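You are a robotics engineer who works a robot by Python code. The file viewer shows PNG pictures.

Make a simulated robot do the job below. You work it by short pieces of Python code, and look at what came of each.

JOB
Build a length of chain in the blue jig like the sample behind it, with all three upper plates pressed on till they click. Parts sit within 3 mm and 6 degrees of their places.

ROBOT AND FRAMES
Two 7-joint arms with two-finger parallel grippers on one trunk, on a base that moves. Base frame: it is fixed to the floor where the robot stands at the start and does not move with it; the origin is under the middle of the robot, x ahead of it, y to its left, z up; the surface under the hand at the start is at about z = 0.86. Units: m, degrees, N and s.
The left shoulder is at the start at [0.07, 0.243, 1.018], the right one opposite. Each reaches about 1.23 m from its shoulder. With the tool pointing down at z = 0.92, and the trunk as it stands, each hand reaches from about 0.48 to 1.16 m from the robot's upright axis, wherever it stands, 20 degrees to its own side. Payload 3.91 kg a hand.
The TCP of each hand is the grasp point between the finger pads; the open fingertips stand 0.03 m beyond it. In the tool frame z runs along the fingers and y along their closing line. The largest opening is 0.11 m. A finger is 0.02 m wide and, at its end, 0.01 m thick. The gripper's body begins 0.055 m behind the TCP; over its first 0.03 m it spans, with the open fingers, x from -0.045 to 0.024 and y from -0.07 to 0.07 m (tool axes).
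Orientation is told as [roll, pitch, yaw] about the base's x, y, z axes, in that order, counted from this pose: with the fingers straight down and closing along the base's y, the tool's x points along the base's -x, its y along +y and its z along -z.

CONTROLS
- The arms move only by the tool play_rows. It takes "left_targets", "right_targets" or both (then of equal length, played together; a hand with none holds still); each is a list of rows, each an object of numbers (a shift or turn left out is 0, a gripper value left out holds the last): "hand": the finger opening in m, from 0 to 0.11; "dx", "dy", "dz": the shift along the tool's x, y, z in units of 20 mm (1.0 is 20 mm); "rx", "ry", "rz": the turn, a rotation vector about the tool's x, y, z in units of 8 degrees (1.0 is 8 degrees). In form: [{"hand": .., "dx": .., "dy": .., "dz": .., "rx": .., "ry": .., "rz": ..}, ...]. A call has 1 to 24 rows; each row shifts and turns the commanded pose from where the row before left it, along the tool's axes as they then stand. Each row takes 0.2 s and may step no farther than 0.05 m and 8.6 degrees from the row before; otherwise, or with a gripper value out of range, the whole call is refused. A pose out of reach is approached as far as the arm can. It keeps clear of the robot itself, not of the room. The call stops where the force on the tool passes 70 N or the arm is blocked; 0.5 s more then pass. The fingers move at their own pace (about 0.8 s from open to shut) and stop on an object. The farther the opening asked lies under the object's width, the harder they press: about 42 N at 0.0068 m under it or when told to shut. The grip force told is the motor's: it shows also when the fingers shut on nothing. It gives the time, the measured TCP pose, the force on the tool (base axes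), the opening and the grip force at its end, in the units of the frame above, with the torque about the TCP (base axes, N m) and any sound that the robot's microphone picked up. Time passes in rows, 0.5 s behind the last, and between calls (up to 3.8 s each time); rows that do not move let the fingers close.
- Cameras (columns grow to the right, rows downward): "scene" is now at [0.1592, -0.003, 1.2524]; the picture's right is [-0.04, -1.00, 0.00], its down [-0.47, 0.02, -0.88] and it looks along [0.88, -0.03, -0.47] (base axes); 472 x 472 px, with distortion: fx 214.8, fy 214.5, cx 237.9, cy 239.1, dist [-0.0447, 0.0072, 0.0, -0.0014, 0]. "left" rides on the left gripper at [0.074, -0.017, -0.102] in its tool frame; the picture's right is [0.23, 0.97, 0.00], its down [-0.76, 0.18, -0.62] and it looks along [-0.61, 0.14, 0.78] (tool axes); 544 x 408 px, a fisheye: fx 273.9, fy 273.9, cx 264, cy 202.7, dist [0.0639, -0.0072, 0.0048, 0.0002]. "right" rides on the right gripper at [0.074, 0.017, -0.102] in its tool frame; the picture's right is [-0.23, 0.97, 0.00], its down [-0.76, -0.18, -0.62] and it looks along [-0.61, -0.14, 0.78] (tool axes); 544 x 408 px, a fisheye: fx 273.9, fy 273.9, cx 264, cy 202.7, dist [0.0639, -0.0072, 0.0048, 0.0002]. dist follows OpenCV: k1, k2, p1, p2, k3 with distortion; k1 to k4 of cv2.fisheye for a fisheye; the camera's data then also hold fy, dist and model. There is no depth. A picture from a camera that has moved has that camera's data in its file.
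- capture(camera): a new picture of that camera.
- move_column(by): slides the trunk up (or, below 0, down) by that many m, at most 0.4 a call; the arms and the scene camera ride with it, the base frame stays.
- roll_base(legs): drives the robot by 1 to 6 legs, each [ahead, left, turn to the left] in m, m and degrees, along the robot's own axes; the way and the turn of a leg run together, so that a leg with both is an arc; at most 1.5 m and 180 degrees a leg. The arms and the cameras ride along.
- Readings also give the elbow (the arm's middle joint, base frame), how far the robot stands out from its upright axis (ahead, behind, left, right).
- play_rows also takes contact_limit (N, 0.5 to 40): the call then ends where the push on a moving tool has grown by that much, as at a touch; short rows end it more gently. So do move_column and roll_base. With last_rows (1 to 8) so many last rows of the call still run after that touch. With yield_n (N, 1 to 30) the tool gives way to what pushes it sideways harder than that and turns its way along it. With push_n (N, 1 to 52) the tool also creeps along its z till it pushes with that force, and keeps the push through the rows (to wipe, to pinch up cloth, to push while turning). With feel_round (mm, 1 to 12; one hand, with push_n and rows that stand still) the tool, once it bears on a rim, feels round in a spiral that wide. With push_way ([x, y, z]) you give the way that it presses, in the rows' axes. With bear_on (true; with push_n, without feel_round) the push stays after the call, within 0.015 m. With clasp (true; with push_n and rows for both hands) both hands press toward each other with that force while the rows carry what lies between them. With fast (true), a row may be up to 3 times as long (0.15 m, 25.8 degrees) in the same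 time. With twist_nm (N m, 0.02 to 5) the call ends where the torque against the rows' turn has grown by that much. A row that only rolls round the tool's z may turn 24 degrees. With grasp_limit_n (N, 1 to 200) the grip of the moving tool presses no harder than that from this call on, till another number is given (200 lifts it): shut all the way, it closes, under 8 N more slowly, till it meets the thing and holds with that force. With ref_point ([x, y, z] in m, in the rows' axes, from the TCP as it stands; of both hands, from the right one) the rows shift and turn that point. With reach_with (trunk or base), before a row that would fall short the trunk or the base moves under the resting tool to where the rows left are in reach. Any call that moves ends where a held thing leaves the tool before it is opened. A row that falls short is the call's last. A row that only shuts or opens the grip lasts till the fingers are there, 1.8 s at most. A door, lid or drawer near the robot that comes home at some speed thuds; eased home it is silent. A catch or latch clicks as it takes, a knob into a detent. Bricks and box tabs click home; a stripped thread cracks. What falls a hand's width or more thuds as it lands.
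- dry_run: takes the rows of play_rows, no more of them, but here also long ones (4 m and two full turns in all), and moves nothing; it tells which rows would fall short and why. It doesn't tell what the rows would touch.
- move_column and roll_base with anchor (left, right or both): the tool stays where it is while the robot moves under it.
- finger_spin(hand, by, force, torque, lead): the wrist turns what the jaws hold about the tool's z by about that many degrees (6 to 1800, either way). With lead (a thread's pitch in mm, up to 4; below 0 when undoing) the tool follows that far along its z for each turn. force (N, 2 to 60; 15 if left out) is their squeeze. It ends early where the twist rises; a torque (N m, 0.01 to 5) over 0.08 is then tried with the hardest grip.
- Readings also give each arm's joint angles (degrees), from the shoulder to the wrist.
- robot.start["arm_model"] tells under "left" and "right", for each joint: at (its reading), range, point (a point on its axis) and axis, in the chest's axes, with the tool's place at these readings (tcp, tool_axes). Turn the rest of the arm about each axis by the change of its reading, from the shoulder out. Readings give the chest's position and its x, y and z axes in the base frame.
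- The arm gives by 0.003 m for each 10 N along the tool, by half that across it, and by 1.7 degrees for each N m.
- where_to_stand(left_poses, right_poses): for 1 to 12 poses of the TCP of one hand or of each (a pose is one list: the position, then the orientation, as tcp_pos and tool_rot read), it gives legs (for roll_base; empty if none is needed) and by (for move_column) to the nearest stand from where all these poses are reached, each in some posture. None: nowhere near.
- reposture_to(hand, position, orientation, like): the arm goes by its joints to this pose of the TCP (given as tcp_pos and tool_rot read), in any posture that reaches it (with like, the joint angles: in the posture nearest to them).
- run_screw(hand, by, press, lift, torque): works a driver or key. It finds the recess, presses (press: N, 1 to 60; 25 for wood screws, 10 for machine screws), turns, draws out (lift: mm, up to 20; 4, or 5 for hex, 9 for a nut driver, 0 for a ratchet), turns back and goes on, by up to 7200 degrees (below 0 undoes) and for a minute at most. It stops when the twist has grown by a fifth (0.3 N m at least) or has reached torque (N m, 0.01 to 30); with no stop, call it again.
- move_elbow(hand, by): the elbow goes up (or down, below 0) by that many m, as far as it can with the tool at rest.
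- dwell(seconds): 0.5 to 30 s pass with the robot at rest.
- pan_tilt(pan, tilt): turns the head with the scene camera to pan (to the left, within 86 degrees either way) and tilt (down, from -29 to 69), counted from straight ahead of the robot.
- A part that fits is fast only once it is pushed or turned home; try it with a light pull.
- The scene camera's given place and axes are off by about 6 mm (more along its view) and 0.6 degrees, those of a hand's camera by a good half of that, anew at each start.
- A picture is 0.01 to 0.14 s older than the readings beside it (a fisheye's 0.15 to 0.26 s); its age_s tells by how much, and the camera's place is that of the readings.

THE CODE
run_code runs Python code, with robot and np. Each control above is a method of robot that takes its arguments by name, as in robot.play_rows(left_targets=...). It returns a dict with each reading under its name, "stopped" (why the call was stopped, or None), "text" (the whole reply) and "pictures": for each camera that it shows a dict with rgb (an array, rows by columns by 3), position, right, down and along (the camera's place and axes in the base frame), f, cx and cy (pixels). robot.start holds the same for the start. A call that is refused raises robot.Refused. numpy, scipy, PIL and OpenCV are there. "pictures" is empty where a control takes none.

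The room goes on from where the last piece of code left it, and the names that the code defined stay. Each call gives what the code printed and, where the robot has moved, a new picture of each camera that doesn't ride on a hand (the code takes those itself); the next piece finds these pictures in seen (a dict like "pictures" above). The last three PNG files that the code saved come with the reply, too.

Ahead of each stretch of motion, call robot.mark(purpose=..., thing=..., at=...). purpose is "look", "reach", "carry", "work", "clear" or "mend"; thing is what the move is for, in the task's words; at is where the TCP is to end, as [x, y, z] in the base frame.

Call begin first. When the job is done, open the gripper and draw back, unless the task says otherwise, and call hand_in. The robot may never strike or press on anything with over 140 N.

Request:
begin()

```text
The code runs in /workdir/runs/start0.
clock: 0.0
left_tcp_pos: [0.8407, 0.377, 1.1331]
left_tool_rot: [0.0, 0.1, 0.0]
left_wrist_force: [-0.5, -0.9, 0.9]
left_moment: [-0.01, -0.01, -0.01]
left_grip_width: 0.1099
left_grip_force: 0.0
left_joint angles: [102.3, 47.6, -74.0, 82.4, 95.1, -115.4, 37.0]
left_elbow: [0.45, 0.617, 1.1123]
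right_tcp_pos: [0.7202, -0.2283, 1.1484]
right_tool_rot: [-0.1, 0.1, -0.1]
right_wrist_force: [0.5, -0.1, -0.4]
right_moment: [0.0, -0.02, -0.01]
right_grip_width: 0.1101
right_grip_force: 0.0
right_joint angles: [103.1, 45.4, -70.8, 101.5, -74.5, 115.3, -118.9]
right_elbow: [0.4613, -0.602, 1.1207]
trunk travel left (down, up): [-0.463, 0.477]
robot x, y, heading: [0.0002, 0.0011, 0.1]
stands out: [0.909, 0.27, 0.71, 0.696]
chest position: [0.0092, 0.0018, 1.0166]
chest axes: [[0.9999, 0.0, -0.0101], [0.0, 1.0, -0.0006], [0.0101, 0.0006, 0.9999]]
head pan, tilt: [-2.2, 27.7]
at 0 s; pictures: scene
```

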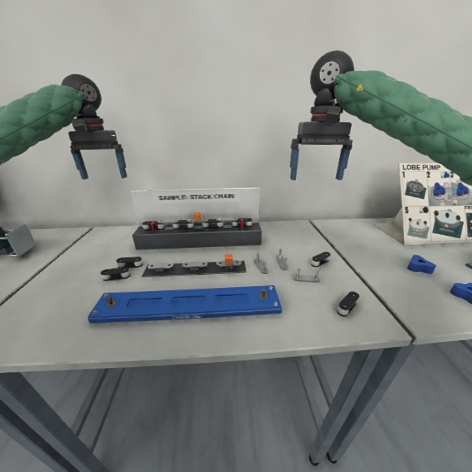

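```python
import cv2, json
from PIL import Image
print(robot.start.keys())
print({k:v for k,v in robot.start.items() if k not in('pictures','text')})
def save(p,name,s=1,crop=None):
    im=p['rgb'] if isinstance(p,dict) else p
    if crop: im=im[crop[1]:crop[3],crop[0]:crop[2]]
    im=cv2.resize(im,None,fx=s,fy=s,interpolation=cv2.INTER_CUBIC)
    Image.fromarray(im).save(name)
S0=robot.capture(camera='scene')['pictures']['scene']
L0=robot.capture(camera='left')['pictures']['left']
R0=robot.capture(camera='right')['pictures']['right']
for p in (S0,L0,R0): print({k:v for k,v in p.items() if k!='rgb'})
save(S0,'s.png',4,(70,170,390,350))
save(L0,'l.png',2);save(R0,'r.png',2)
```

```text
dict_keys(['stopped', 'text', 'clock', 'left_tcp_pos', 'left_tool_rot', 'left_wrist_force', 'left_moment', 'left_grip_width', 'left_grip_force', 'left_joint angles', 'left_elbow', 'right_tcp_pos', 'right_tool_rot', 'right_wrist_force', 'right_moment', 'right_grip_width', 'right_grip_force', 'right_joint angles', 'right_elbow', 'trunk travel left (down, up)', 'robot x, y, heading', 'stands out', 'chest position', 'chest axes', 'head pan, tilt', 'pictures', 'arm_model'])
{'stopped': None, 'clock': 0.0, 'left_tcp_pos': [0.8407, 0.377, 1.1331], 'left_tool_rot': [0.0, 0.1, 0.0], 'left_wrist_force': [-0.5, -0.9, 0.9], 'left_moment': [-0.01, -0.01, -0.01], 'left_grip_width': 0.1099, 'left_grip_force': 0.0, 'left_joint angles': [102.3, 47.6, -74.0, 82.4, 95.1, -115.4, 37.0], 'left_elbow': [0.45, 0.617, 1.1123], 'right_tcp_pos': [0.7202, -0.2283, 1.1484], 'right_tool_rot': [-0.1, 0.1, -0.1], 'right_wrist_force': [0.5, -0.1, -0.4], 'right_moment': [0.0, -0.02, -0.01], 'right_grip_width': 0.1101, 'right_grip_force': 0.0, 'right_joint angles': [103.1, 45.4, -70.8, 101.5, -74.5, 115.3, -118.9], 'right_elbow':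 [0.4613, -0.602, 1.1207], 'trunk travel left (down, up)': [-0.463, 0.477], 'robot x, y, heading': [0.0002, 0.0011, 0.1], 'stands out': [0.909, 0.27, 0.71, 0.696], 'chest position': [0.0092, 0.0018, 1.0166], 'chest axes': [[0.9999, 0.0, -0.0101], [0.0, 1.0, -0.0006], [0.0101, 0.0006, 0.9999]], 'head pan, tilt': [-2.2, 27.7], 'arm_model': {'left': {'at': [102.27, 47.62, -73.99, 82.36, 95.11, -115.43, 37.03], 'range': [[-66.0, 170.0], [-23.0, 147.0], [-147.0, 147.0], [2.0, 144.0], [-164.0, 164.0], [-115.0, 115.0], [-172.0, 172.0]], 'point': [[0.0597, 0.1553, 0.0014], [0.0597, 0.2419, 0.0015], [0.1663, 0.3618, 0.0259], [0.4385, 0.6173, 0.0986], [0.5734, 0.5608, 0.1727], [0.8153, 0.376, 0.323], [0.8164, 0.3761, 0.268]], 'axis': [[0.0, -1.0, -0.0006], [-0.2224, -0.0005, 0.975], [-0.6571, -0.7386, -0.1503], [0.4124, -0.1854, -0.892], [-0.7127, 0.5442, -0.4426], [-0.6019, -0.7985, -0.0124], [-0.0193, -0.001, 0.9998]], 'slides': [False, False, False, False, False, False, False], 'tcp': [0.819, 0.3762, 0.133], 'tool_axes': [[-0.9998, -0.0002, -0.0193], [-0.0003, 1.0, 0.001], [0.0193, 0.001, -0.9998]]}, 'right': {'at': [103.05, 45.38, -70.8, 101.5, -74.47, 115.3, -118.87], 'range': [[-66.0, 170.0], [-23.0, 147.0], [-147.0, 147.0], [2.0, 144.0], [-164.0, 164.0], [-115.0, 115.0], [-172.0, 172.0]], 'point': [[0.0597, -0.1564, 0.0013], [0.0597, -0.2431, 0.0012], [0.1704, -0.3586, 0.028], [0.4502, -0.6034, 0.1083], [0.5477, -0.498, 0.1875], [0.693, -0.2292, 0.3355], [0.694, -0.2292, 0.2805]], 'axis': [[0.0, -1.0, -0.0006], [0.2357, 0.0005, -0.9718], [0.6826, -0.7119, 0.1652], [-0.4501, -0.2315, 0.8624], [0.428, 0.7917, 0.4359], [-0.8756, 0.4827, -0.017], [0.0194, 0.0001, -0.9998]], 'slides': [False, False, False, False, False, False, False], 'tcp': [0.6967, -0.2292, 0.1455], 'tool_axes':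 [[-0.9998, 0.0, -0.0194], [0.0, 1.0, 0.0001], [0.0194, 0.0001, -0.9998]]}}}
{'position': array([ 0.1592, -0.003 ,  1.2524]), 'right': array([-0.0385, -0.9993,  0.001 ]), 'down': array([-0.4734,  0.0174, -0.8806]), 'along': array([ 0.88  , -0.0344, -0.4738]), 'f': 214.8, 'cx': 237.9, 'cy': 239.1, 'fy': 214.5, 'dist': array([-0.0447,  0.0072,  0.    , -0.0014,  0.    ]), 'model': 'radial', 'age_s': 0.039}
{'position': array([0.7674, 0.3608, 1.2357]), 'right': array([-2.275e-01,  9.738e-01,  5.000e-04]), 'down': array([0.7631, 0.178 , 0.6213]), 'along': array([ 0.6049,  0.1418, -0.7836]), 'f': 273.9, 'cx': 264.0, 'cy': 202.7, 'fy': 273.9, 'dist': array([ 0.0639, -0.0072,  0.0048,  0.0002]), 'model': 'fisheye', 'age_s': 0.199}
{'position': array([ 0.647 , -0.2105,  1.252 ]), 'right': array([ 0.2273,  0.9739, -0.0019]), 'down': array([ 0.7625, -0.1768,  0.6224]), 'along': array([ 0.6058, -0.1429, -0.7827]), 'f': 273.9, 'cx': 264.0, 'cy': 202.7, 'fy': 273.9, 'dist': array([ 0.0639, -0.0072,  0.0048,  0.0002]), 'model': 'fisheye', 'age_s': 0.199}
at 0 s; pictures: s.png, l.png, r.png
```

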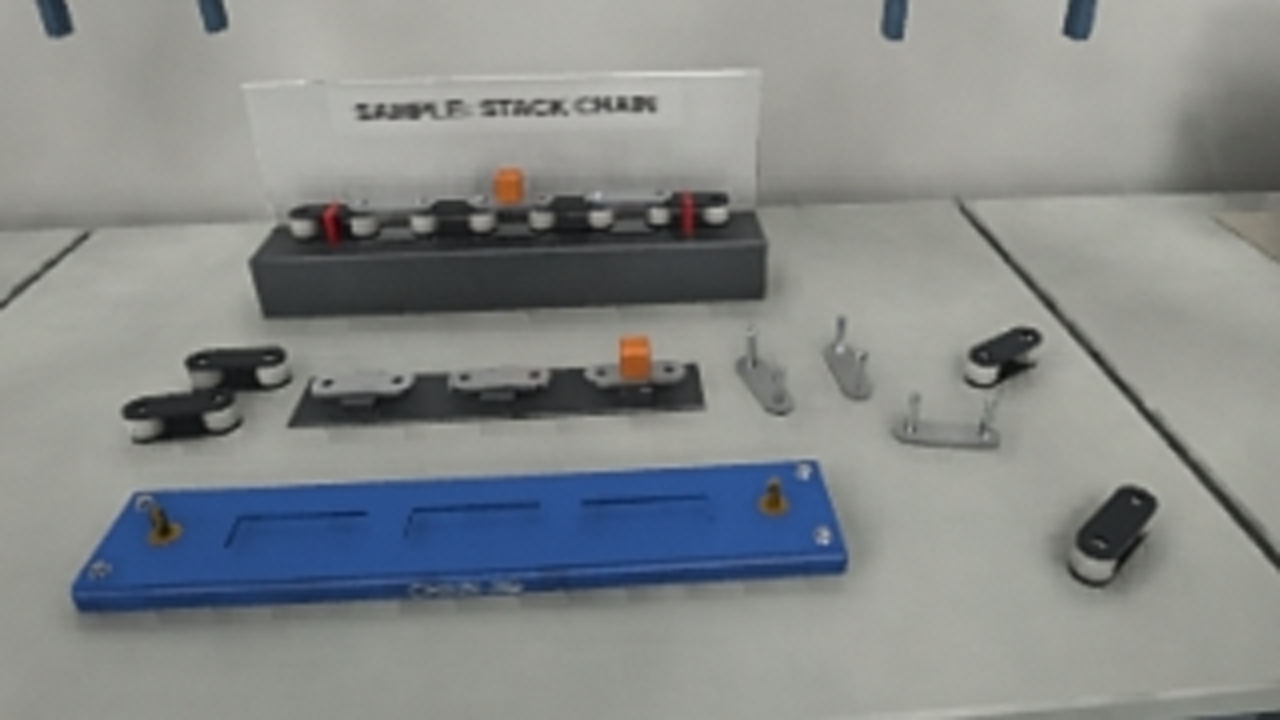

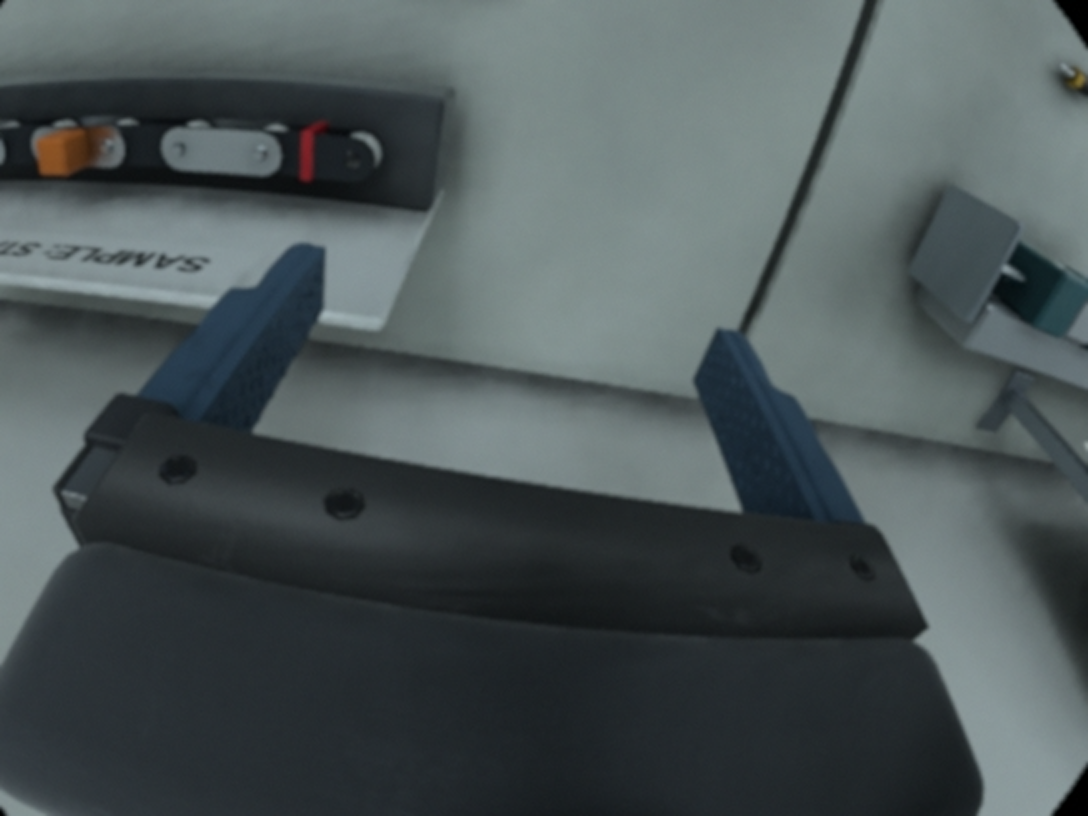

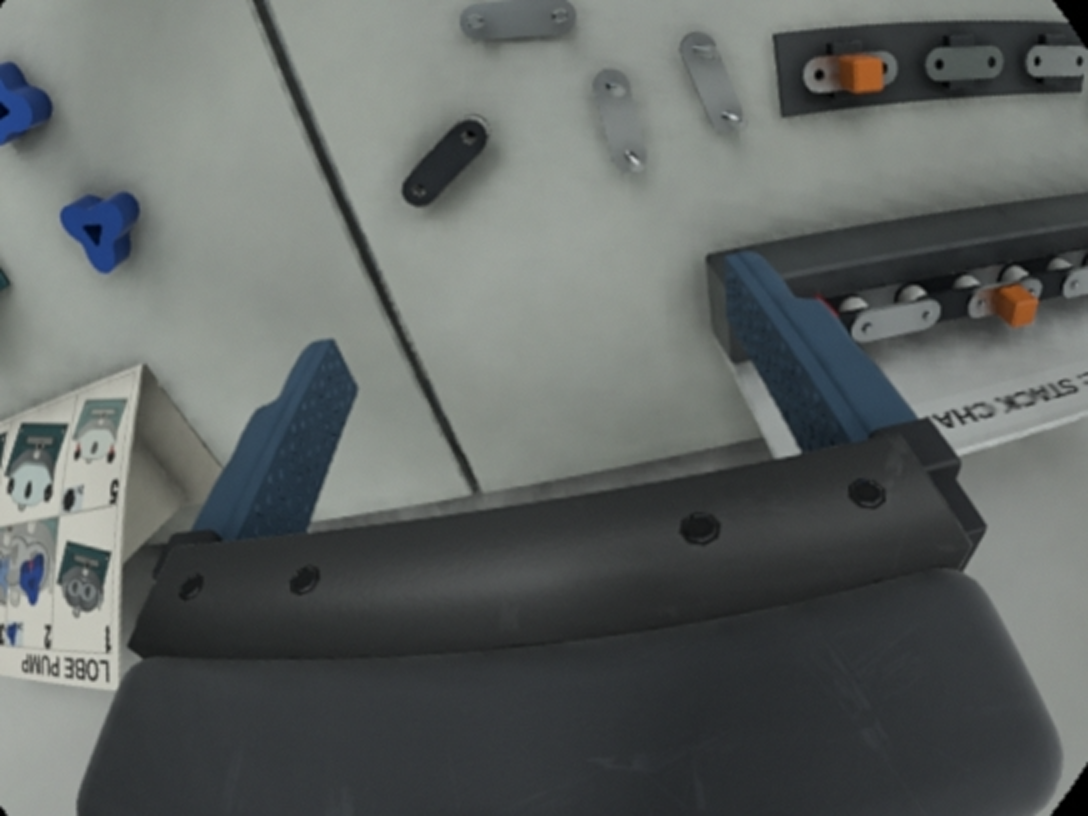

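```python
from scipy.spatial.transform import Rotation as Rot, Slerp
from scipy.optimize import least_squares
np.set_printoptions(precision=4,suppress=True,linewidth=160)
def Kof(p): return np.array([[p['f'],0,p['cx']],[0,p.get('fy',p['f']),p['cy']],[0,0,1.]])
def Rof(p):
    M=np.array([p['right'],p['down'],p['along']]).T
    u,s,v=np.linalg.svd(M); return u@v
def rays(p,uv):
    uv=np.array(uv,float).reshape(-1,1,2)
    if p['model']=='fisheye': n=cv2.fisheye.undistortPoints(uv,Kof(p),np.array(p['dist'],float))
    else: n=cv2.undistortPoints(uv,Kof(p),np.array(p['dist'],float))
    n=n.reshape(-1,2); d=np.c_[n,np.ones(len(n))]@Rof(p).T
    return d/np.linalg.norm(d,axis=1)[:,None]
def onz(p,uv,z):
    d=rays(p,uv); o=np.array(p['position']); t=(z-o[2])/d[:,2]
    return (o+d*t[:,None]).squeeze()
def proj(p,P):
    P=np.array(P,float).reshape(-1,3); c=(P-p['position'])@Rof(p)
    if p['model']=='fisheye':
        r=np.hypot(c[:,0],c[:,1]); th=np.arctan2(r,c[:,2]); k=p['dist']
        td=th*(1+k[0]*th**2+k[1]*th**4+k[2]*th**6+k[3]*th**8)
        s=td/np.maximum(r,1e-12)
        return np.c_[p['f']*c[:,0]*s+p['cx'],p['fy']*c[:,1]*s+p['cy']]
    uv,_=cv2.projectPoints(c.reshape(-1,1,3),np.zeros(3),np.zeros(3),Kof(p),np.array(p['dist'],float))
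    return uv.reshape(-1,2)
def tri(obs):
    A=np.zeros((3,3));b=np.zeros(3)
    for p,uv in obs:
        d=rays(p,uv)[0];M=np.eye(3)-np.outer(d,d);A+=M;b+=M@p['position']
    X=np.linalg.solve(A,b)
    return X,[np.round(proj(p,X)[0]-uv,1) for p,uv in obs]
def ortho(p,xr,yr,z,res=0.0005):
    xs=np.arange(xr[1],xr[0],-res); ys=np.arange(yr[1],yr[0],-res)
    Y,X=np.meshgrid(ys,xs); P=np.c_[X.ravel(),Y.ravel(),np.full(X.size,z)]
    uv=proj(p,P).astype(np.float32)
    return cv2.remap(p['rgb'],uv[:,0].reshape(X.shape),uv[:,1].reshape(X.shape),cv2.INTER_CUBIC)
sc=lambda u,v:(70+(u+.5)/4-.5,170+(v+.5)/4-.5)
h2=lambda u,v:((u+.5)/2-.5,(v+.5)/2-.5)
print('orange',tri([(S0,sc(635,342)),(R0,h2(863,75))]))
print('sample orange',tri([(S0,sc(510,172)),(R0,h2(1020,310)),(L0,h2(55,155))]))
print('link',tri([(S0,sc(982,355)),(R0,h2(469,135))]),tri([(S0,sc(1027,334)),(R0,h2(418,190))]))
for n,u,v,z in [('postL',163,532,.875),('postR',773,505,.875),('pk1',297,530,.875),('pk2',472,522,.875),('pk3',646,512,.875),('pinA',765,385,.862),('pinB',848,372,.862),('pinC',946,436,.862),('lk1',1113,520,.88),('lk2',1004,345,.88),('lk3',238,357,.88),('lk4',180,405,.88),('up1',363,381,.875),('up2',498,376,.875),('up3',635,372,.875)]:
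    print(n,onz(S0,sc(u,v),z))
caps=[robot.capture(camera='scene')['pictures']['scene']['rgb'].astype(float) for i in range(8)]
S0['rgb']=np.mean(caps,0).astype(np.uint8)
save(S0,'s.png',8,(125,195,275,285))
save(ortho(S0,(.45,1.05),(-.35,.4),.87,0.0006),'o.png')
save(R0,'r.png',5,(340,0,544,190))
```

```text
orange (array([0.7047, 0.0007, 0.9014]), [array([1.2, 0.9]), array([3.2, 1.2])])
sample orange (array([0.8584, 0.1083, 0.9752]), [array([0.8, 2. ]), array([3.8, 1. ]), array([-2. ,  2.5])])
link (array([ 0.704 , -0.2641,  0.8864]), [array([-0.1, -0. ]), array([-0.2, -0. ])]) (array([ 0.7302, -0.3088,  0.8882]), [array([-0.6, -0. ]), array([-1.2, -0.1])])
postL [0.5472 0.2898 0.875 ]
postR [ 0.559  -0.0811  0.875 ]
pk1 [0.5472 0.2086 0.875 ]
pk2 [0.551  0.1039 0.875 ]
pk3 [ 0.556 -0.002  0.875]
pinA [ 0.7054 -0.0962  0.862 ]
pinB [ 0.7204 -0.1649  0.862 ]
pinC [ 0.6372 -0.2181  0.862 ]
lk1 [ 0.5307 -0.2852  0.88  ]
lk2 [ 0.7271 -0.2919  0.88  ]
lk3 [0.732 0.317 0.88 ]
lk4 [0.6695 0.3341 0.88  ]
up1 [0.7032 0.2116 0.875 ]
up2 [0.7065 0.1096 0.875 ]
up3 [0.7081 0.0048 0.875 ]
at 0 s; pictures: s.png, o.png, r.png
```

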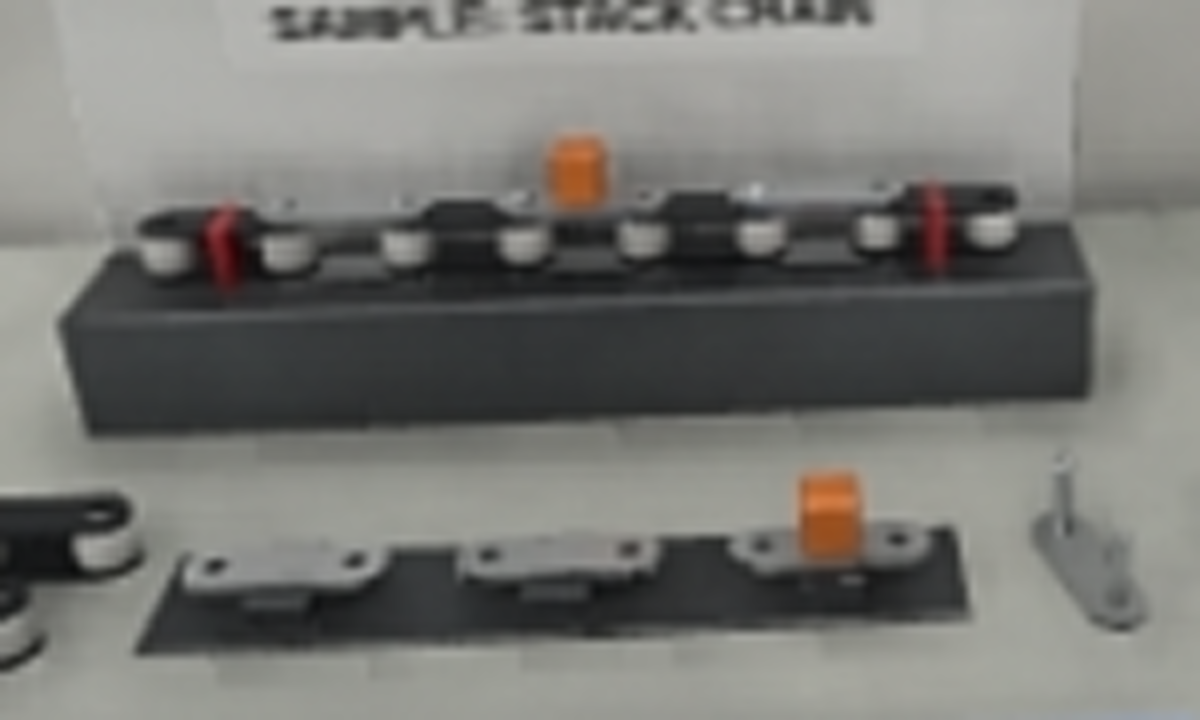

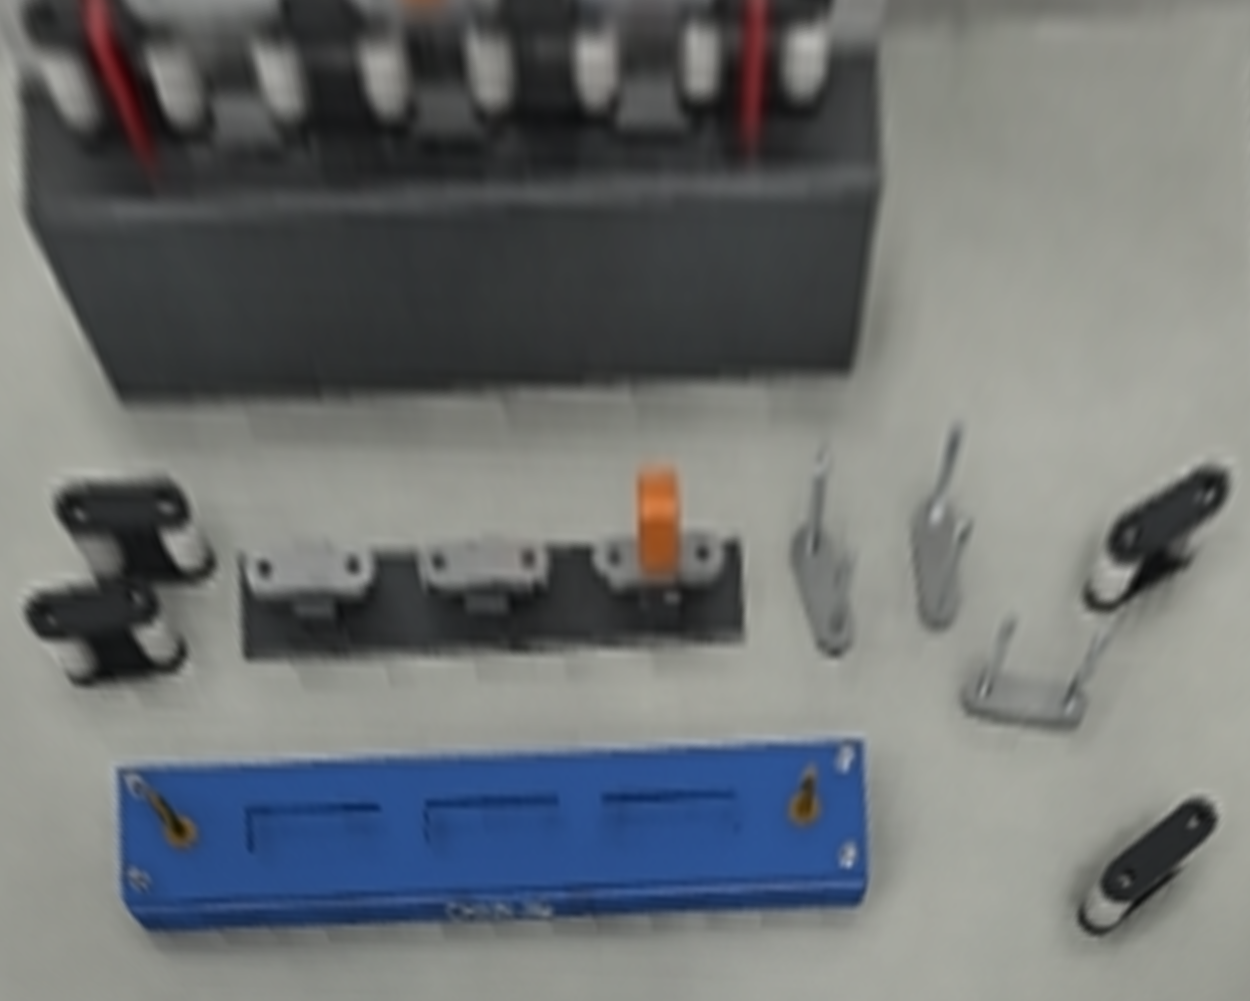

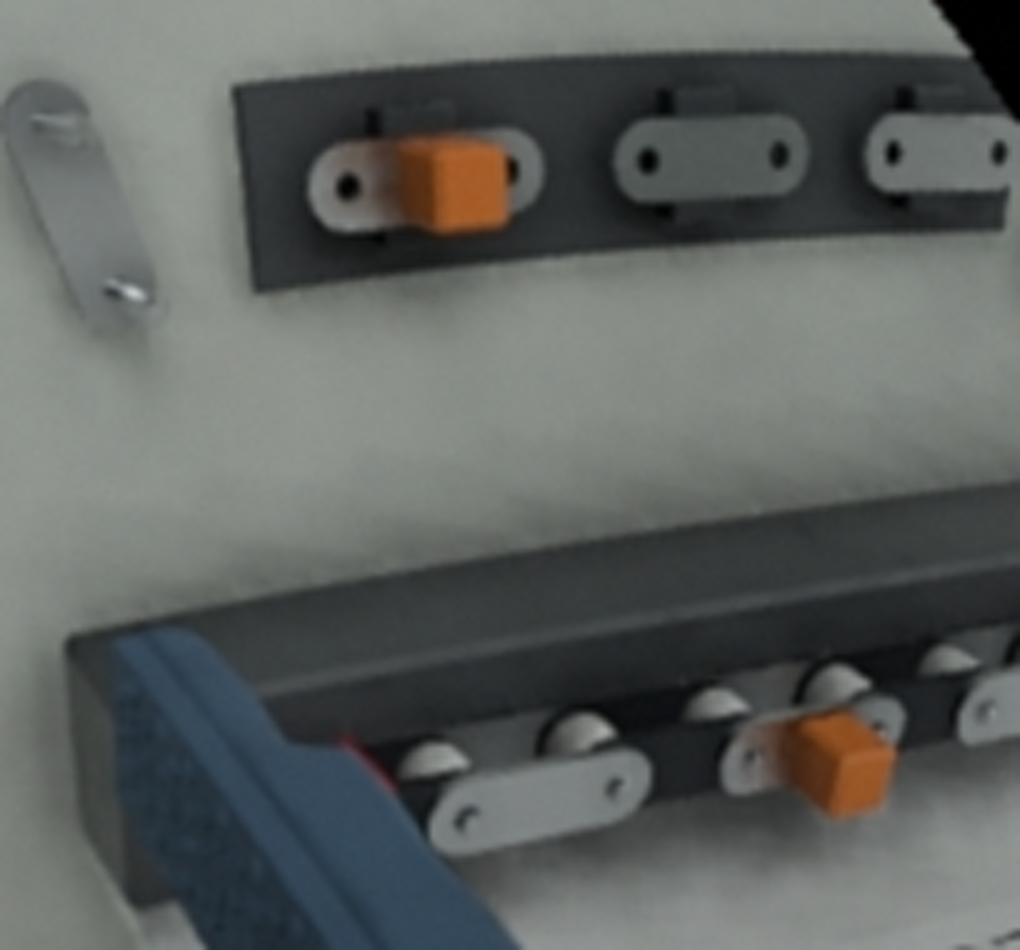

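```python
RD=np.diag([-1.,1,-1])
def Rt(rpy): return Rot.from_euler('xyz',rpy,degrees=True).as_matrix()@RD
ST=dict(robot.start)
def upd(r,show=True,hand='right'):
    global ST
    for k,v in r.items():
        if k not in('pictures',): ST[k]=v
    if show:
        print('stop:',r.get('stopped'),'| pos',r.get(hand+'_tcp_pos'),'rot',r.get(hand+'_tool_rot'),'F',r.get(hand+'_wrist_force'),'M',r.get(hand+'_moment'),'w',r.get(hand+'_grip_width'),'g',r.get(hand+'_grip_force'))
        known=set(robot.start.keys())
        for k in r:
            if k not in known: print('   ',k,':',r[k])
        print('   ',r['text'].strip().split('\n')[-1])
    return r
def pose(hand): return np.array(ST[hand+'_tcp_pos']),Rt(ST[hand+'_tool_rot'])
def torows(p0,R0_,seq):
    rows=[];p,R=p0,R0_
    for q,Q,w in seq:
        d=R.T@(q-p)/0.02; rv=Rot.from_matrix(R.T@Q).as_rotvec(degrees=True)/8
        row=dict(dx=d[0],dy=d[1],dz=d[2],rx=rv[0],ry=rv[1],rz=rv[2]); row={k:float(v) for k,v in row.items()}
        if w is not None: row['hand']=float(w)
        rows.append(row);p,R=q,Q
    return rows
def dry(hand,poses):
    p,R=pose(hand)
    r=robot.dry_run(**{hand+'_targets':torows(p,R,[(np.array(a[:3]),Rt([0,0,a[3]]),None) for a in poses])})
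    print(r['text'])
dry('right',[(.637,-.218,.97,-6),(.637,-.218,.9,-6),(.6,-.1,.97,0),(.547,.209,.97,2),(.547,.209,.91,2),(.547,.209,.97,2),(.72,-.165,.97,-87),(.72,-.165,.9,-87)])
dry('right',[(.547,.209,.97,2),(.72,-.165,.97,93),(.72,-.165,.9,93),(.705,-.096,.9,107)])
dry('right',[(.53,-.285,.98,40),(.53,-.285,.98,130),(.53,-.285,.9,130),(.557,-.055,.97,92),(.557,-.055,.91,92),(.55,.21,.91,92)])
dry('right',[(.53,-.285,.98,-50),(.53,-.285,.9,-50),(.557,-.055,.97,-88),(.557,-.055,.91,-88),(.55,.21,.97,-88),(.55,.21,.91,-88)])
dry('left',[(.66,.33,.98,92),(.66,.33,.9,92),(.547,.26,.97,92),(.547,.26,.91,92),(.55,.15,.97,92),(.55,.15,.91,92)])
dry('left',[(.66,.33,.98,-88),(.66,.33,.9,-88),(.547,.26,.97,-88),(.547,.26,.91,-88),(.55,.15,.97,-88),(.55,.15,.91,-88)])
save(ortho(R0,(.6,.8),(-.35,.05),.864,0.0003),'o.png')
print(robot.capture(camera='right').keys())
```

```text
every row is in reach
right hand would fall short: row 2, 3, 4 (row 2: joint 7 at its end (1 is at the shoulder); short by 0.106 m and 24.0 degrees; another posture of the arm reaches the last pose; with reach_with the robot looks for a place from which the rows are in reach)
right hand would fall short: row 2, 3, 4, 5, 6 (row 2: joint 6, 7 at its end (1 is at the shoulder); short by 0.001 m and 65.0 degrees; another posture of the arm reaches the last pose; with reach_with the robot looks for a place from which the rows are in reach)
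every row is in reach
every row is in reach
every row is in reach
dict_keys(['stopped', 'text', 'taken', 'pictures'])
at 0 s; pictures: scene, o.png
```

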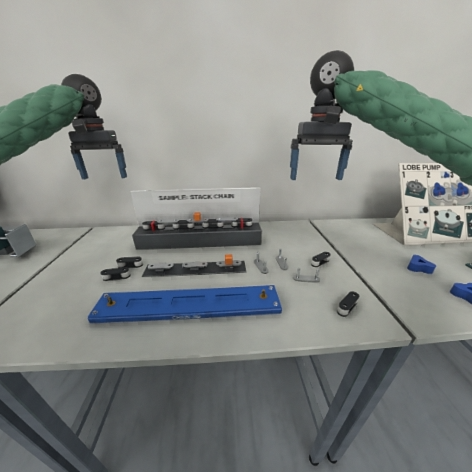

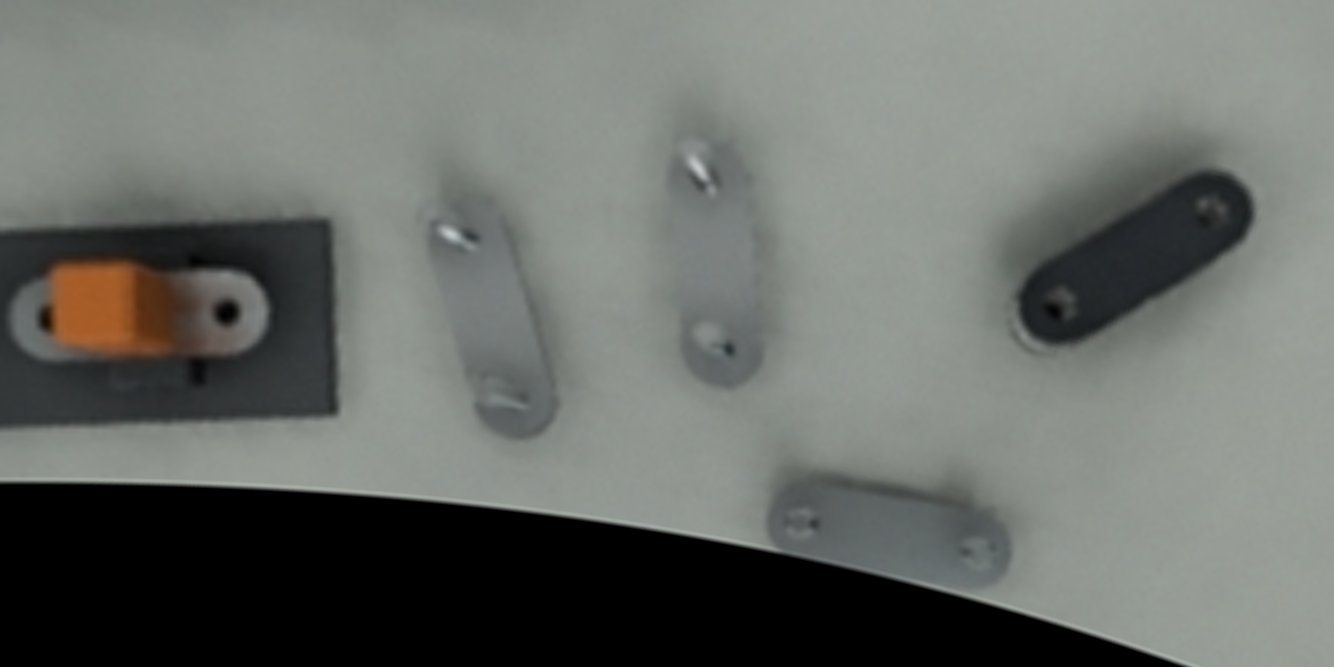

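```python
from scipy.interpolate import BSpline
PICS=[]
def snap(hand,name=None,n=4):
    ps=[robot.capture(camera=hand)['pictures'][hand] for i in range(n)]
    p=dict(ps[-1]); p['rgb']=np.round(np.mean([q['rgb'].astype(float) for q in ps],0)).astype(np.uint8)
    if hand!='scene':
        p['tcp'],p['R']=pose(hand); p['w']=ST[hand+'_grip_width']
    p['hand']=hand; p['id']=len(PICS); PICS.append(p)
    if name: save(p,name,2)
    print('pic',p['id'])
    return p
def curve(pts,rad=0.04):
    pts=[np.array(p,float) for p in pts]; out=[pts[0]]
    for i in range(1,len(pts)-1):
        a,b,c=pts[i-1],pts[i],pts[i+1]
        la,lc=np.linalg.norm(b-a),np.linalg.norm(c-b)
        s=b+(a-b)*min(rad/la,0.45); e=b+(c-b)*min(rad/lc,0.45)
        for t in np.linspace(0,1,12): out.append((1-t)**2*s+2*t*(1-t)*b+t*t*e)
    out.append(pts[-1]); return np.array(out)
def plan(hand,pts,yaw,w=None,v=0.04,rot=(0,1),wr=(0,1),nmin=2,rp=(0,0),rad=0.04):
    p0,Ra=pose(hand); C=curve([p0]+list(pts),rad)
    s=np.r_[0,np.cumsum(np.linalg.norm(np.diff(C,axis=0),axis=1))]; L=max(s[-1],1e-9)
    Rb=Rt([rp[0],rp[1],yaw]); rv=Rot.from_matrix(Ra.T@Rb).as_rotvec(); ang=np.degrees(np.linalg.norm(rv))
    u=np.linspace(0,1,400); fr=np.clip((u-rot[0])/(rot[1]-rot[0]),0,1)
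    cost=np.r_[0,np.cumsum(np.maximum(np.diff(u)*L/v,np.diff(fr)*ang/8.0))]
    n=max(nmin,int(np.ceil(cost[-1]+2)))
    sp=np.minimum(1,np.minimum(np.arange(1,n+1),np.arange(n,0,-1))/3.); t=np.cumsum(sp)/sp.sum()
    uu=np.interp(t*cost[-1],cost,u); w0=ST[hand+'_grip_width']; seq=[]
    for a in uu:
        q=np.array([np.interp(a*L,s,C[:,k]) for k in range(3)])
        f=np.clip((a-rot[0])/(rot[1]-rot[0]),0,1)
        ww=None if (w is None or a<wr[0]) else w
        seq.append((q,Ra@Rot.from_rotvec(rv*f).as_matrix(),ww))
    return torows(p0,Ra,seq)
def go(hand,pts,yaw,w=None,kw={},**k):
    rows=plan(hand,pts,yaw,w,**k)
    for i in range(0,len(rows),24):
        r=upd(robot.play_rows(**{hand+'_targets':rows[i:i+24]},**kw),hand=hand)
        if r['stopped']: break
    return r
for p,h in((R0,'right'),(L0,'left')):
    p['tcp'],p['R']=pose(h);p['w']=0.11;p['hand']=h;p['id']=len(PICS);PICS.append(p)
robot.mark(purpose='reach',thing='pin plate',at=[.639,-.217,.90])
r=go('right',[(.639,-.217,.97)],-9.4,w=0.08)
print(r['text'])
p=snap('right','r.png')
```

```text
stop: None | pos [0.639, -0.216, 0.9702] rot [0.0, 0.0, -9.1] F [-0.6, 0.0, 0.3] M [0.02, -0.02, 0.01] w 0.0801 g 0.0
    right joints allow a turn about the tool's z of : [280.0, -70.0]
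    head pan, tilt: [-2.2, 27.7]
clock: 2.4
left_tcp_pos: [0.8424, 0.3764, 1.1337]
left_tool_rot: [0.0, 0.1, 0.0]
left_wrist_force: [0.3, 0.0, -0.1]
left_moment: [-0.03, -0.05, -0.02]
left_grip_width: 0.1099
left_grip_force: 0.1
left_joint angles: [102.2, 47.6, -74.0, 82.3, 95.1, -115.4, 37.0]
left_elbow: [0.45, 0.617, 1.1123]
right_tcp_pos: [0.639, -0.216, 0.9702]
right_tool_rot: [0.0, 0.0, -9.1]
right_wrist_force: [-0.6, 0.0, 0.3]
right_moment: [0.02, -0.02, 0.01]
right_grip_width: 0.0801
right_grip_force: 0.0
right_joint angles: [103.0, 54.4, -87.8, 121.1, -77.3, 96.8, -103.3]
right_elbow: [0.4031, -0.661, 1.0982]
right joints allow a turn about the tool's z of: [280.0, -70.0]
trunk travel left (down, up): [-0.463, 0.477]
robot x, y, heading: [0.0002, 0.0011, 0.1]
stands out: [0.909, 0.27, 0.709, 0.74]
chest position: [0.0087, 0.0015, 1.017]
chest axes: [[1.0, -0.0001, -0.0096], [0.0001, 1.0, -0.0003], [0.0096, 0.0003, 1.0]]
head pan, tilt: [-2.2, 27.7]
pic 2
at 2 s; pictures: scene, r.png
```

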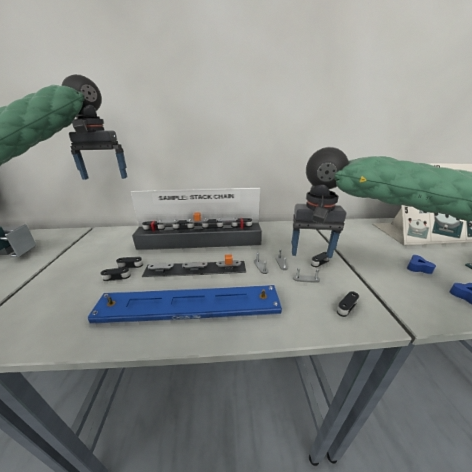

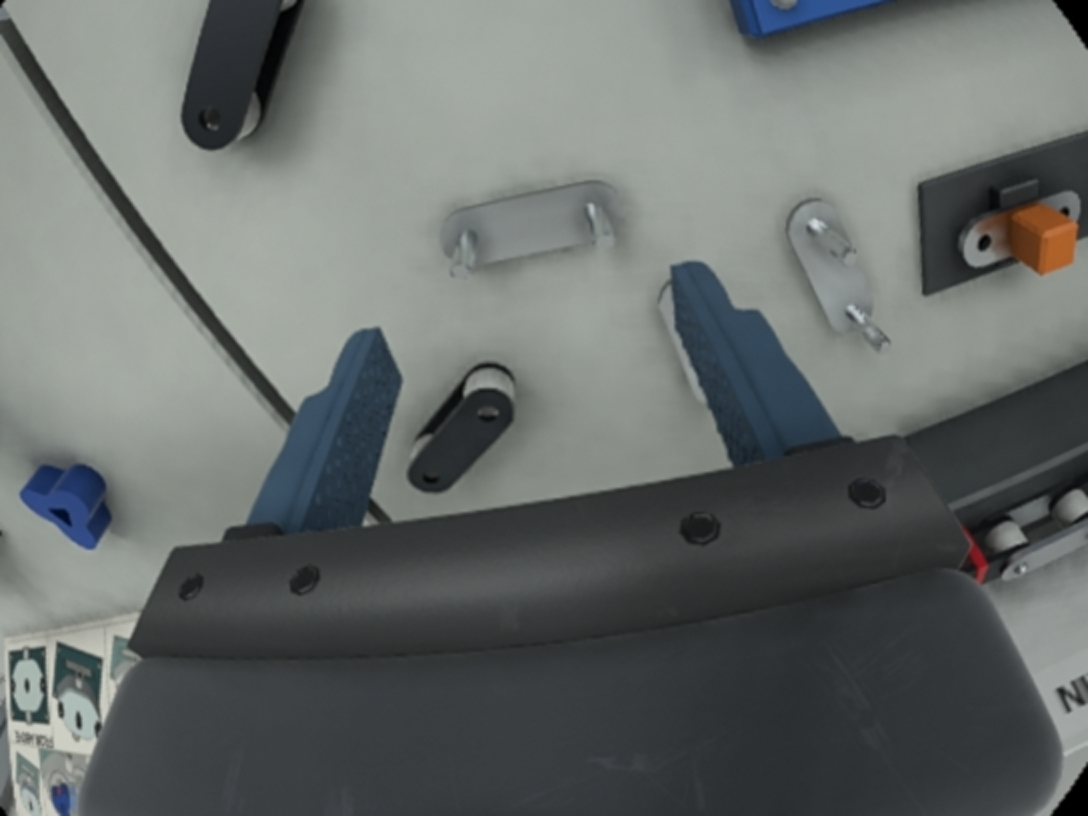

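```python
def zoom(p,c,half,s,name=None,pts=None,lines=None,gain=1,ret=False):
    if np.isscalar(half): half=(half,half)
    x0,y0=int(c[0]-half[0]),int(c[1]-half[1]); W,H=int(2*half[0]*s),int(2*half[1]*s)
    M=np.array([[s,0,-x0*s],[0,s,-y0*s]],float)
    im=cv2.warpAffine(p['rgb'],M,(W,H),flags=cv2.INTER_CUBIC)
    if gain!=1: im=(255*(im/255.)**(1/gain)).astype(np.uint8)
    for u in range((x0//10+1)*10,x0+int(2*half[0]),10):
        cv2.line(im,(int((u-x0)*s),0),(int((u-x0)*s),8),(255,255,0),1); cv2.putText(im,str(u),(int((u-x0)*s)-12,20),0,.38,(255,255,0),1)
    for u in range((y0//10+1)*10,y0+int(2*half[1]),10):
        cv2.line(im,(0,int((u-y0)*s)),(8,int((u-y0)*s)),(255,255,0),1); cv2.putText(im,str(u),(10,int((u-y0)*s)+4),0,.38,(255,255,0),1)
    if pts is not None:
        for q in pts: cv2.circle(im,(int(round((q[0]-x0)*s*16)),int(round((q[1]-y0)*s*16))),20,(255,0,0),-1,cv2.LINE_AA,4)
    if name: Image.fromarray(im).save(name); print(name,'origin',x0,y0,'scale',s)
    if ret: return im
P2=PICS[2]
zoom(P2,(265,145),(105,65),6,'a.png')
zoom(P2,(465,120),(80,65),7,'b.png')
zoom(R0,(290,55),(100,55),6,'c.png')
for p in (R0,P2):
    print(p['R'].T@(p['position']-p['tcp']),p['R'].T@Rof(p))
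```

```text
a.png origin 160 80 scale 6
b.png origin 385 55 scale 7
c.png origin 190 0 scale 6
[ 0.0734  0.0175 -0.1035] [[-0.2256 -0.7617 -0.6074]
 [ 0.9742 -0.1765 -0.1405]
 [-0.0002 -0.6234  0.7819]]
[ 0.0745  0.0159 -0.1021] [[-0.2289 -0.7626 -0.605 ]
 [ 0.9734 -0.178  -0.144 ]
 [ 0.0021 -0.6219  0.7831]]
at 2 s; pictures: a.png, b.png, c.png
```

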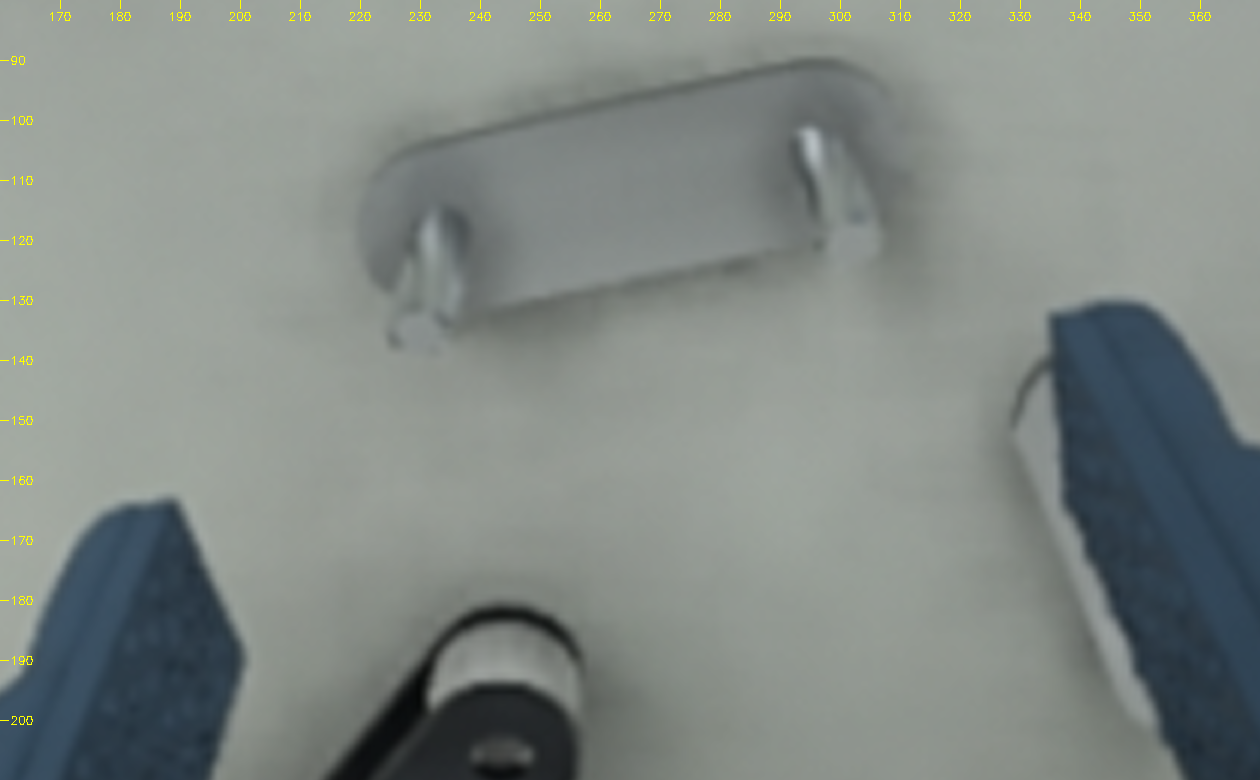

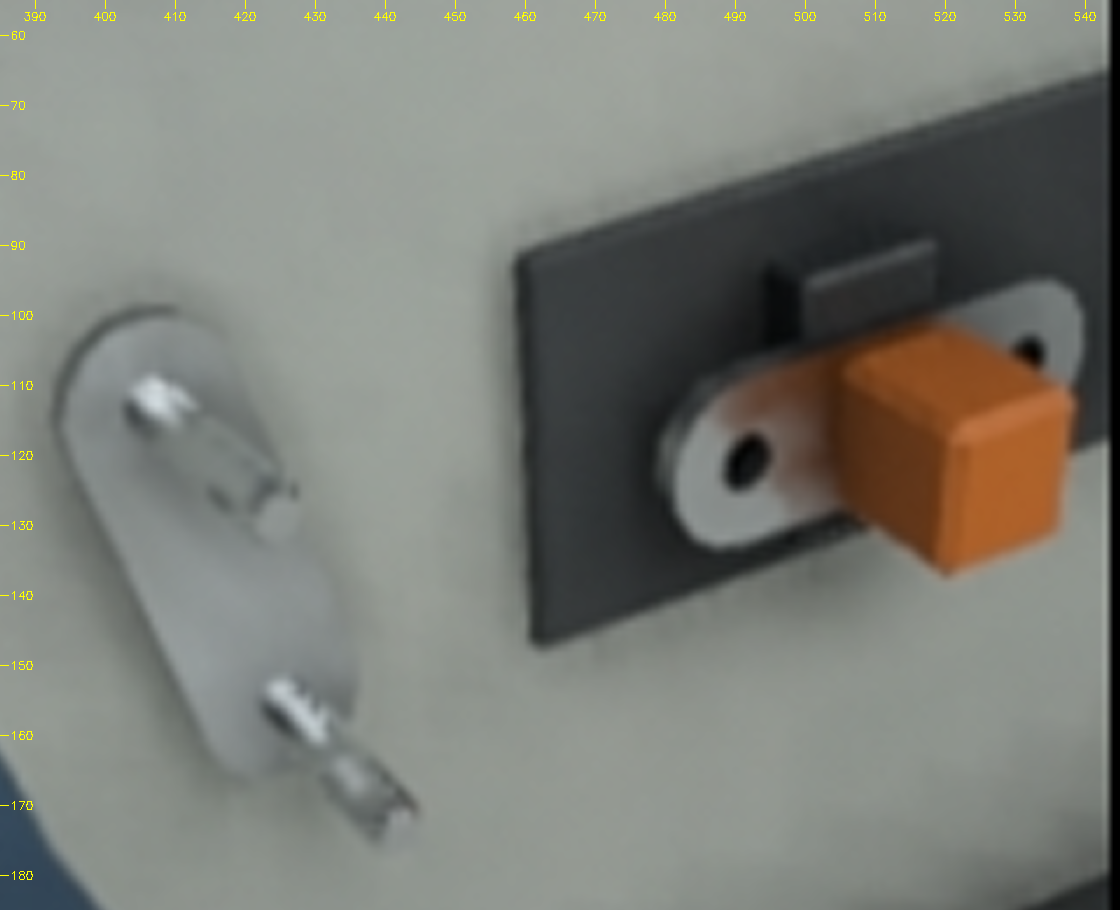

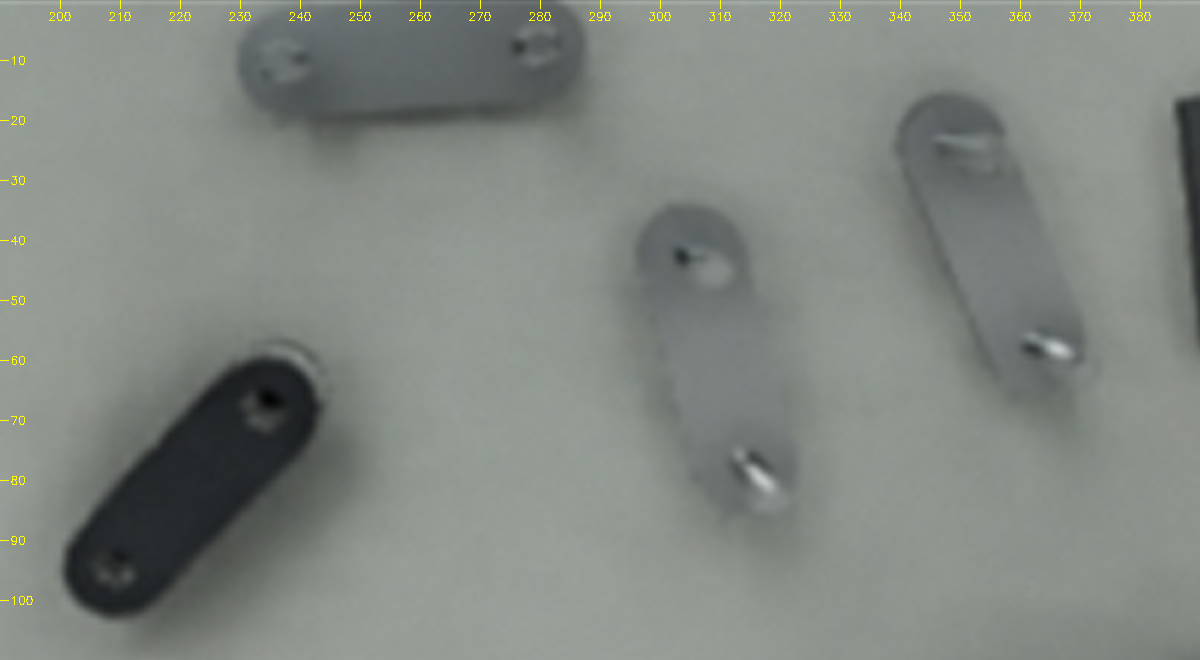

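```python
q=robot.capture(camera='left')['pictures']['left']
for k in('position','right','down','along'): print(k,q[k],L0[k])
q=robot.capture(camera='right')['pictures']['right']
for k in('position','right','down','along'): print(k,q[k],P2[k])
print(robot.capture(camera='right')['text'])
# fingers
for p in (P2,):
  for sy in(-1,1):
    for sx in(1,-1):
        print(sy,sx,proj(p,p['tcp']+p['R']@np.array([.01*sx,sy*p['w']/2,.03])))
print(tri([(P2,(491.6,120.9)),(R0,(340+348.5/5-.5,186.5/5-.5))]))
print(tri([(P2,(459.5,92.3)),(R0,(340+238/5-.5,88/5-.5))]))
print(tri([(P2,(462,147.5)),(R0,(340+258/5-.5,292/5-.5))]))
print(tri([(P2,(229.5,135.3)),(R0,(237,10))]))
print(tri([(P2,(302.2,120.3)),(R0,(280,7.5))]))
print(tri([(P2,(243.7,206)),(R0,(234,67.6))]))
print(onz(P2,[(233.5,118),(296.5,105)],.864))
```

```text
position [0.7679 0.3611 1.2341] [0.7674 0.3608 1.2357]
right [-0.2275  0.9738 -0.0002] [-0.2275  0.9738  0.0005]
down [0.7632 0.1785 0.621 ] [0.7631 0.178  0.6213]
along [ 0.6048  0.1411 -0.7838] [ 0.6049  0.1418 -0.7836]
position [ 0.568  -0.1885  1.0723] [ 0.568  -0.1885  1.0723]
right [ 0.38    0.925  -0.0021] [ 0.38    0.925  -0.0021]
down [ 0.7249 -0.2964  0.6219] [ 0.7249 -0.2964  0.6219]
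along [ 0.5746 -0.2378 -0.783 ] [ 0.5746 -0.2378 -0.783 ]
taken
-1 1 [[193.8979 161.7755]]
-1 -1 [[205.9931 189.7566]]
1 1 [[337.0673 131.9513]]
1 -1 [[340.0703 163.7926]]
(array([ 0.7044, -0.0222,  0.8736]), [array([-0.4,  0.2]), array([ 0.3, -0.2])])
(array([ 0.6767, -0.0458,  0.8558]), [array([-0.1,  0.1]), array([ 0.1, -0. ])])
(array([ 0.7353, -0.0448,  0.8575]), [array([-0.1,  0.1]), array([ 0.1, -0. ])])
(array([ 0.6344, -0.2419,  0.8919]), [array([1.2, 0.1]), array([-0.7, -0.2])])
(array([ 0.6438, -0.1909,  0.8895]), [array([-0.,  0.]), array([ 0., -0.])])
(array([ 0.7054, -0.2652,  0.8804]), [array([-0.,  0.]), array([0., 0.])])
[[ 0.6317 -0.2415  0.864 ]
 [ 0.6404 -0.1913  0.864 ]]
at 2 s; pictures: none, as the robot has not moved
```

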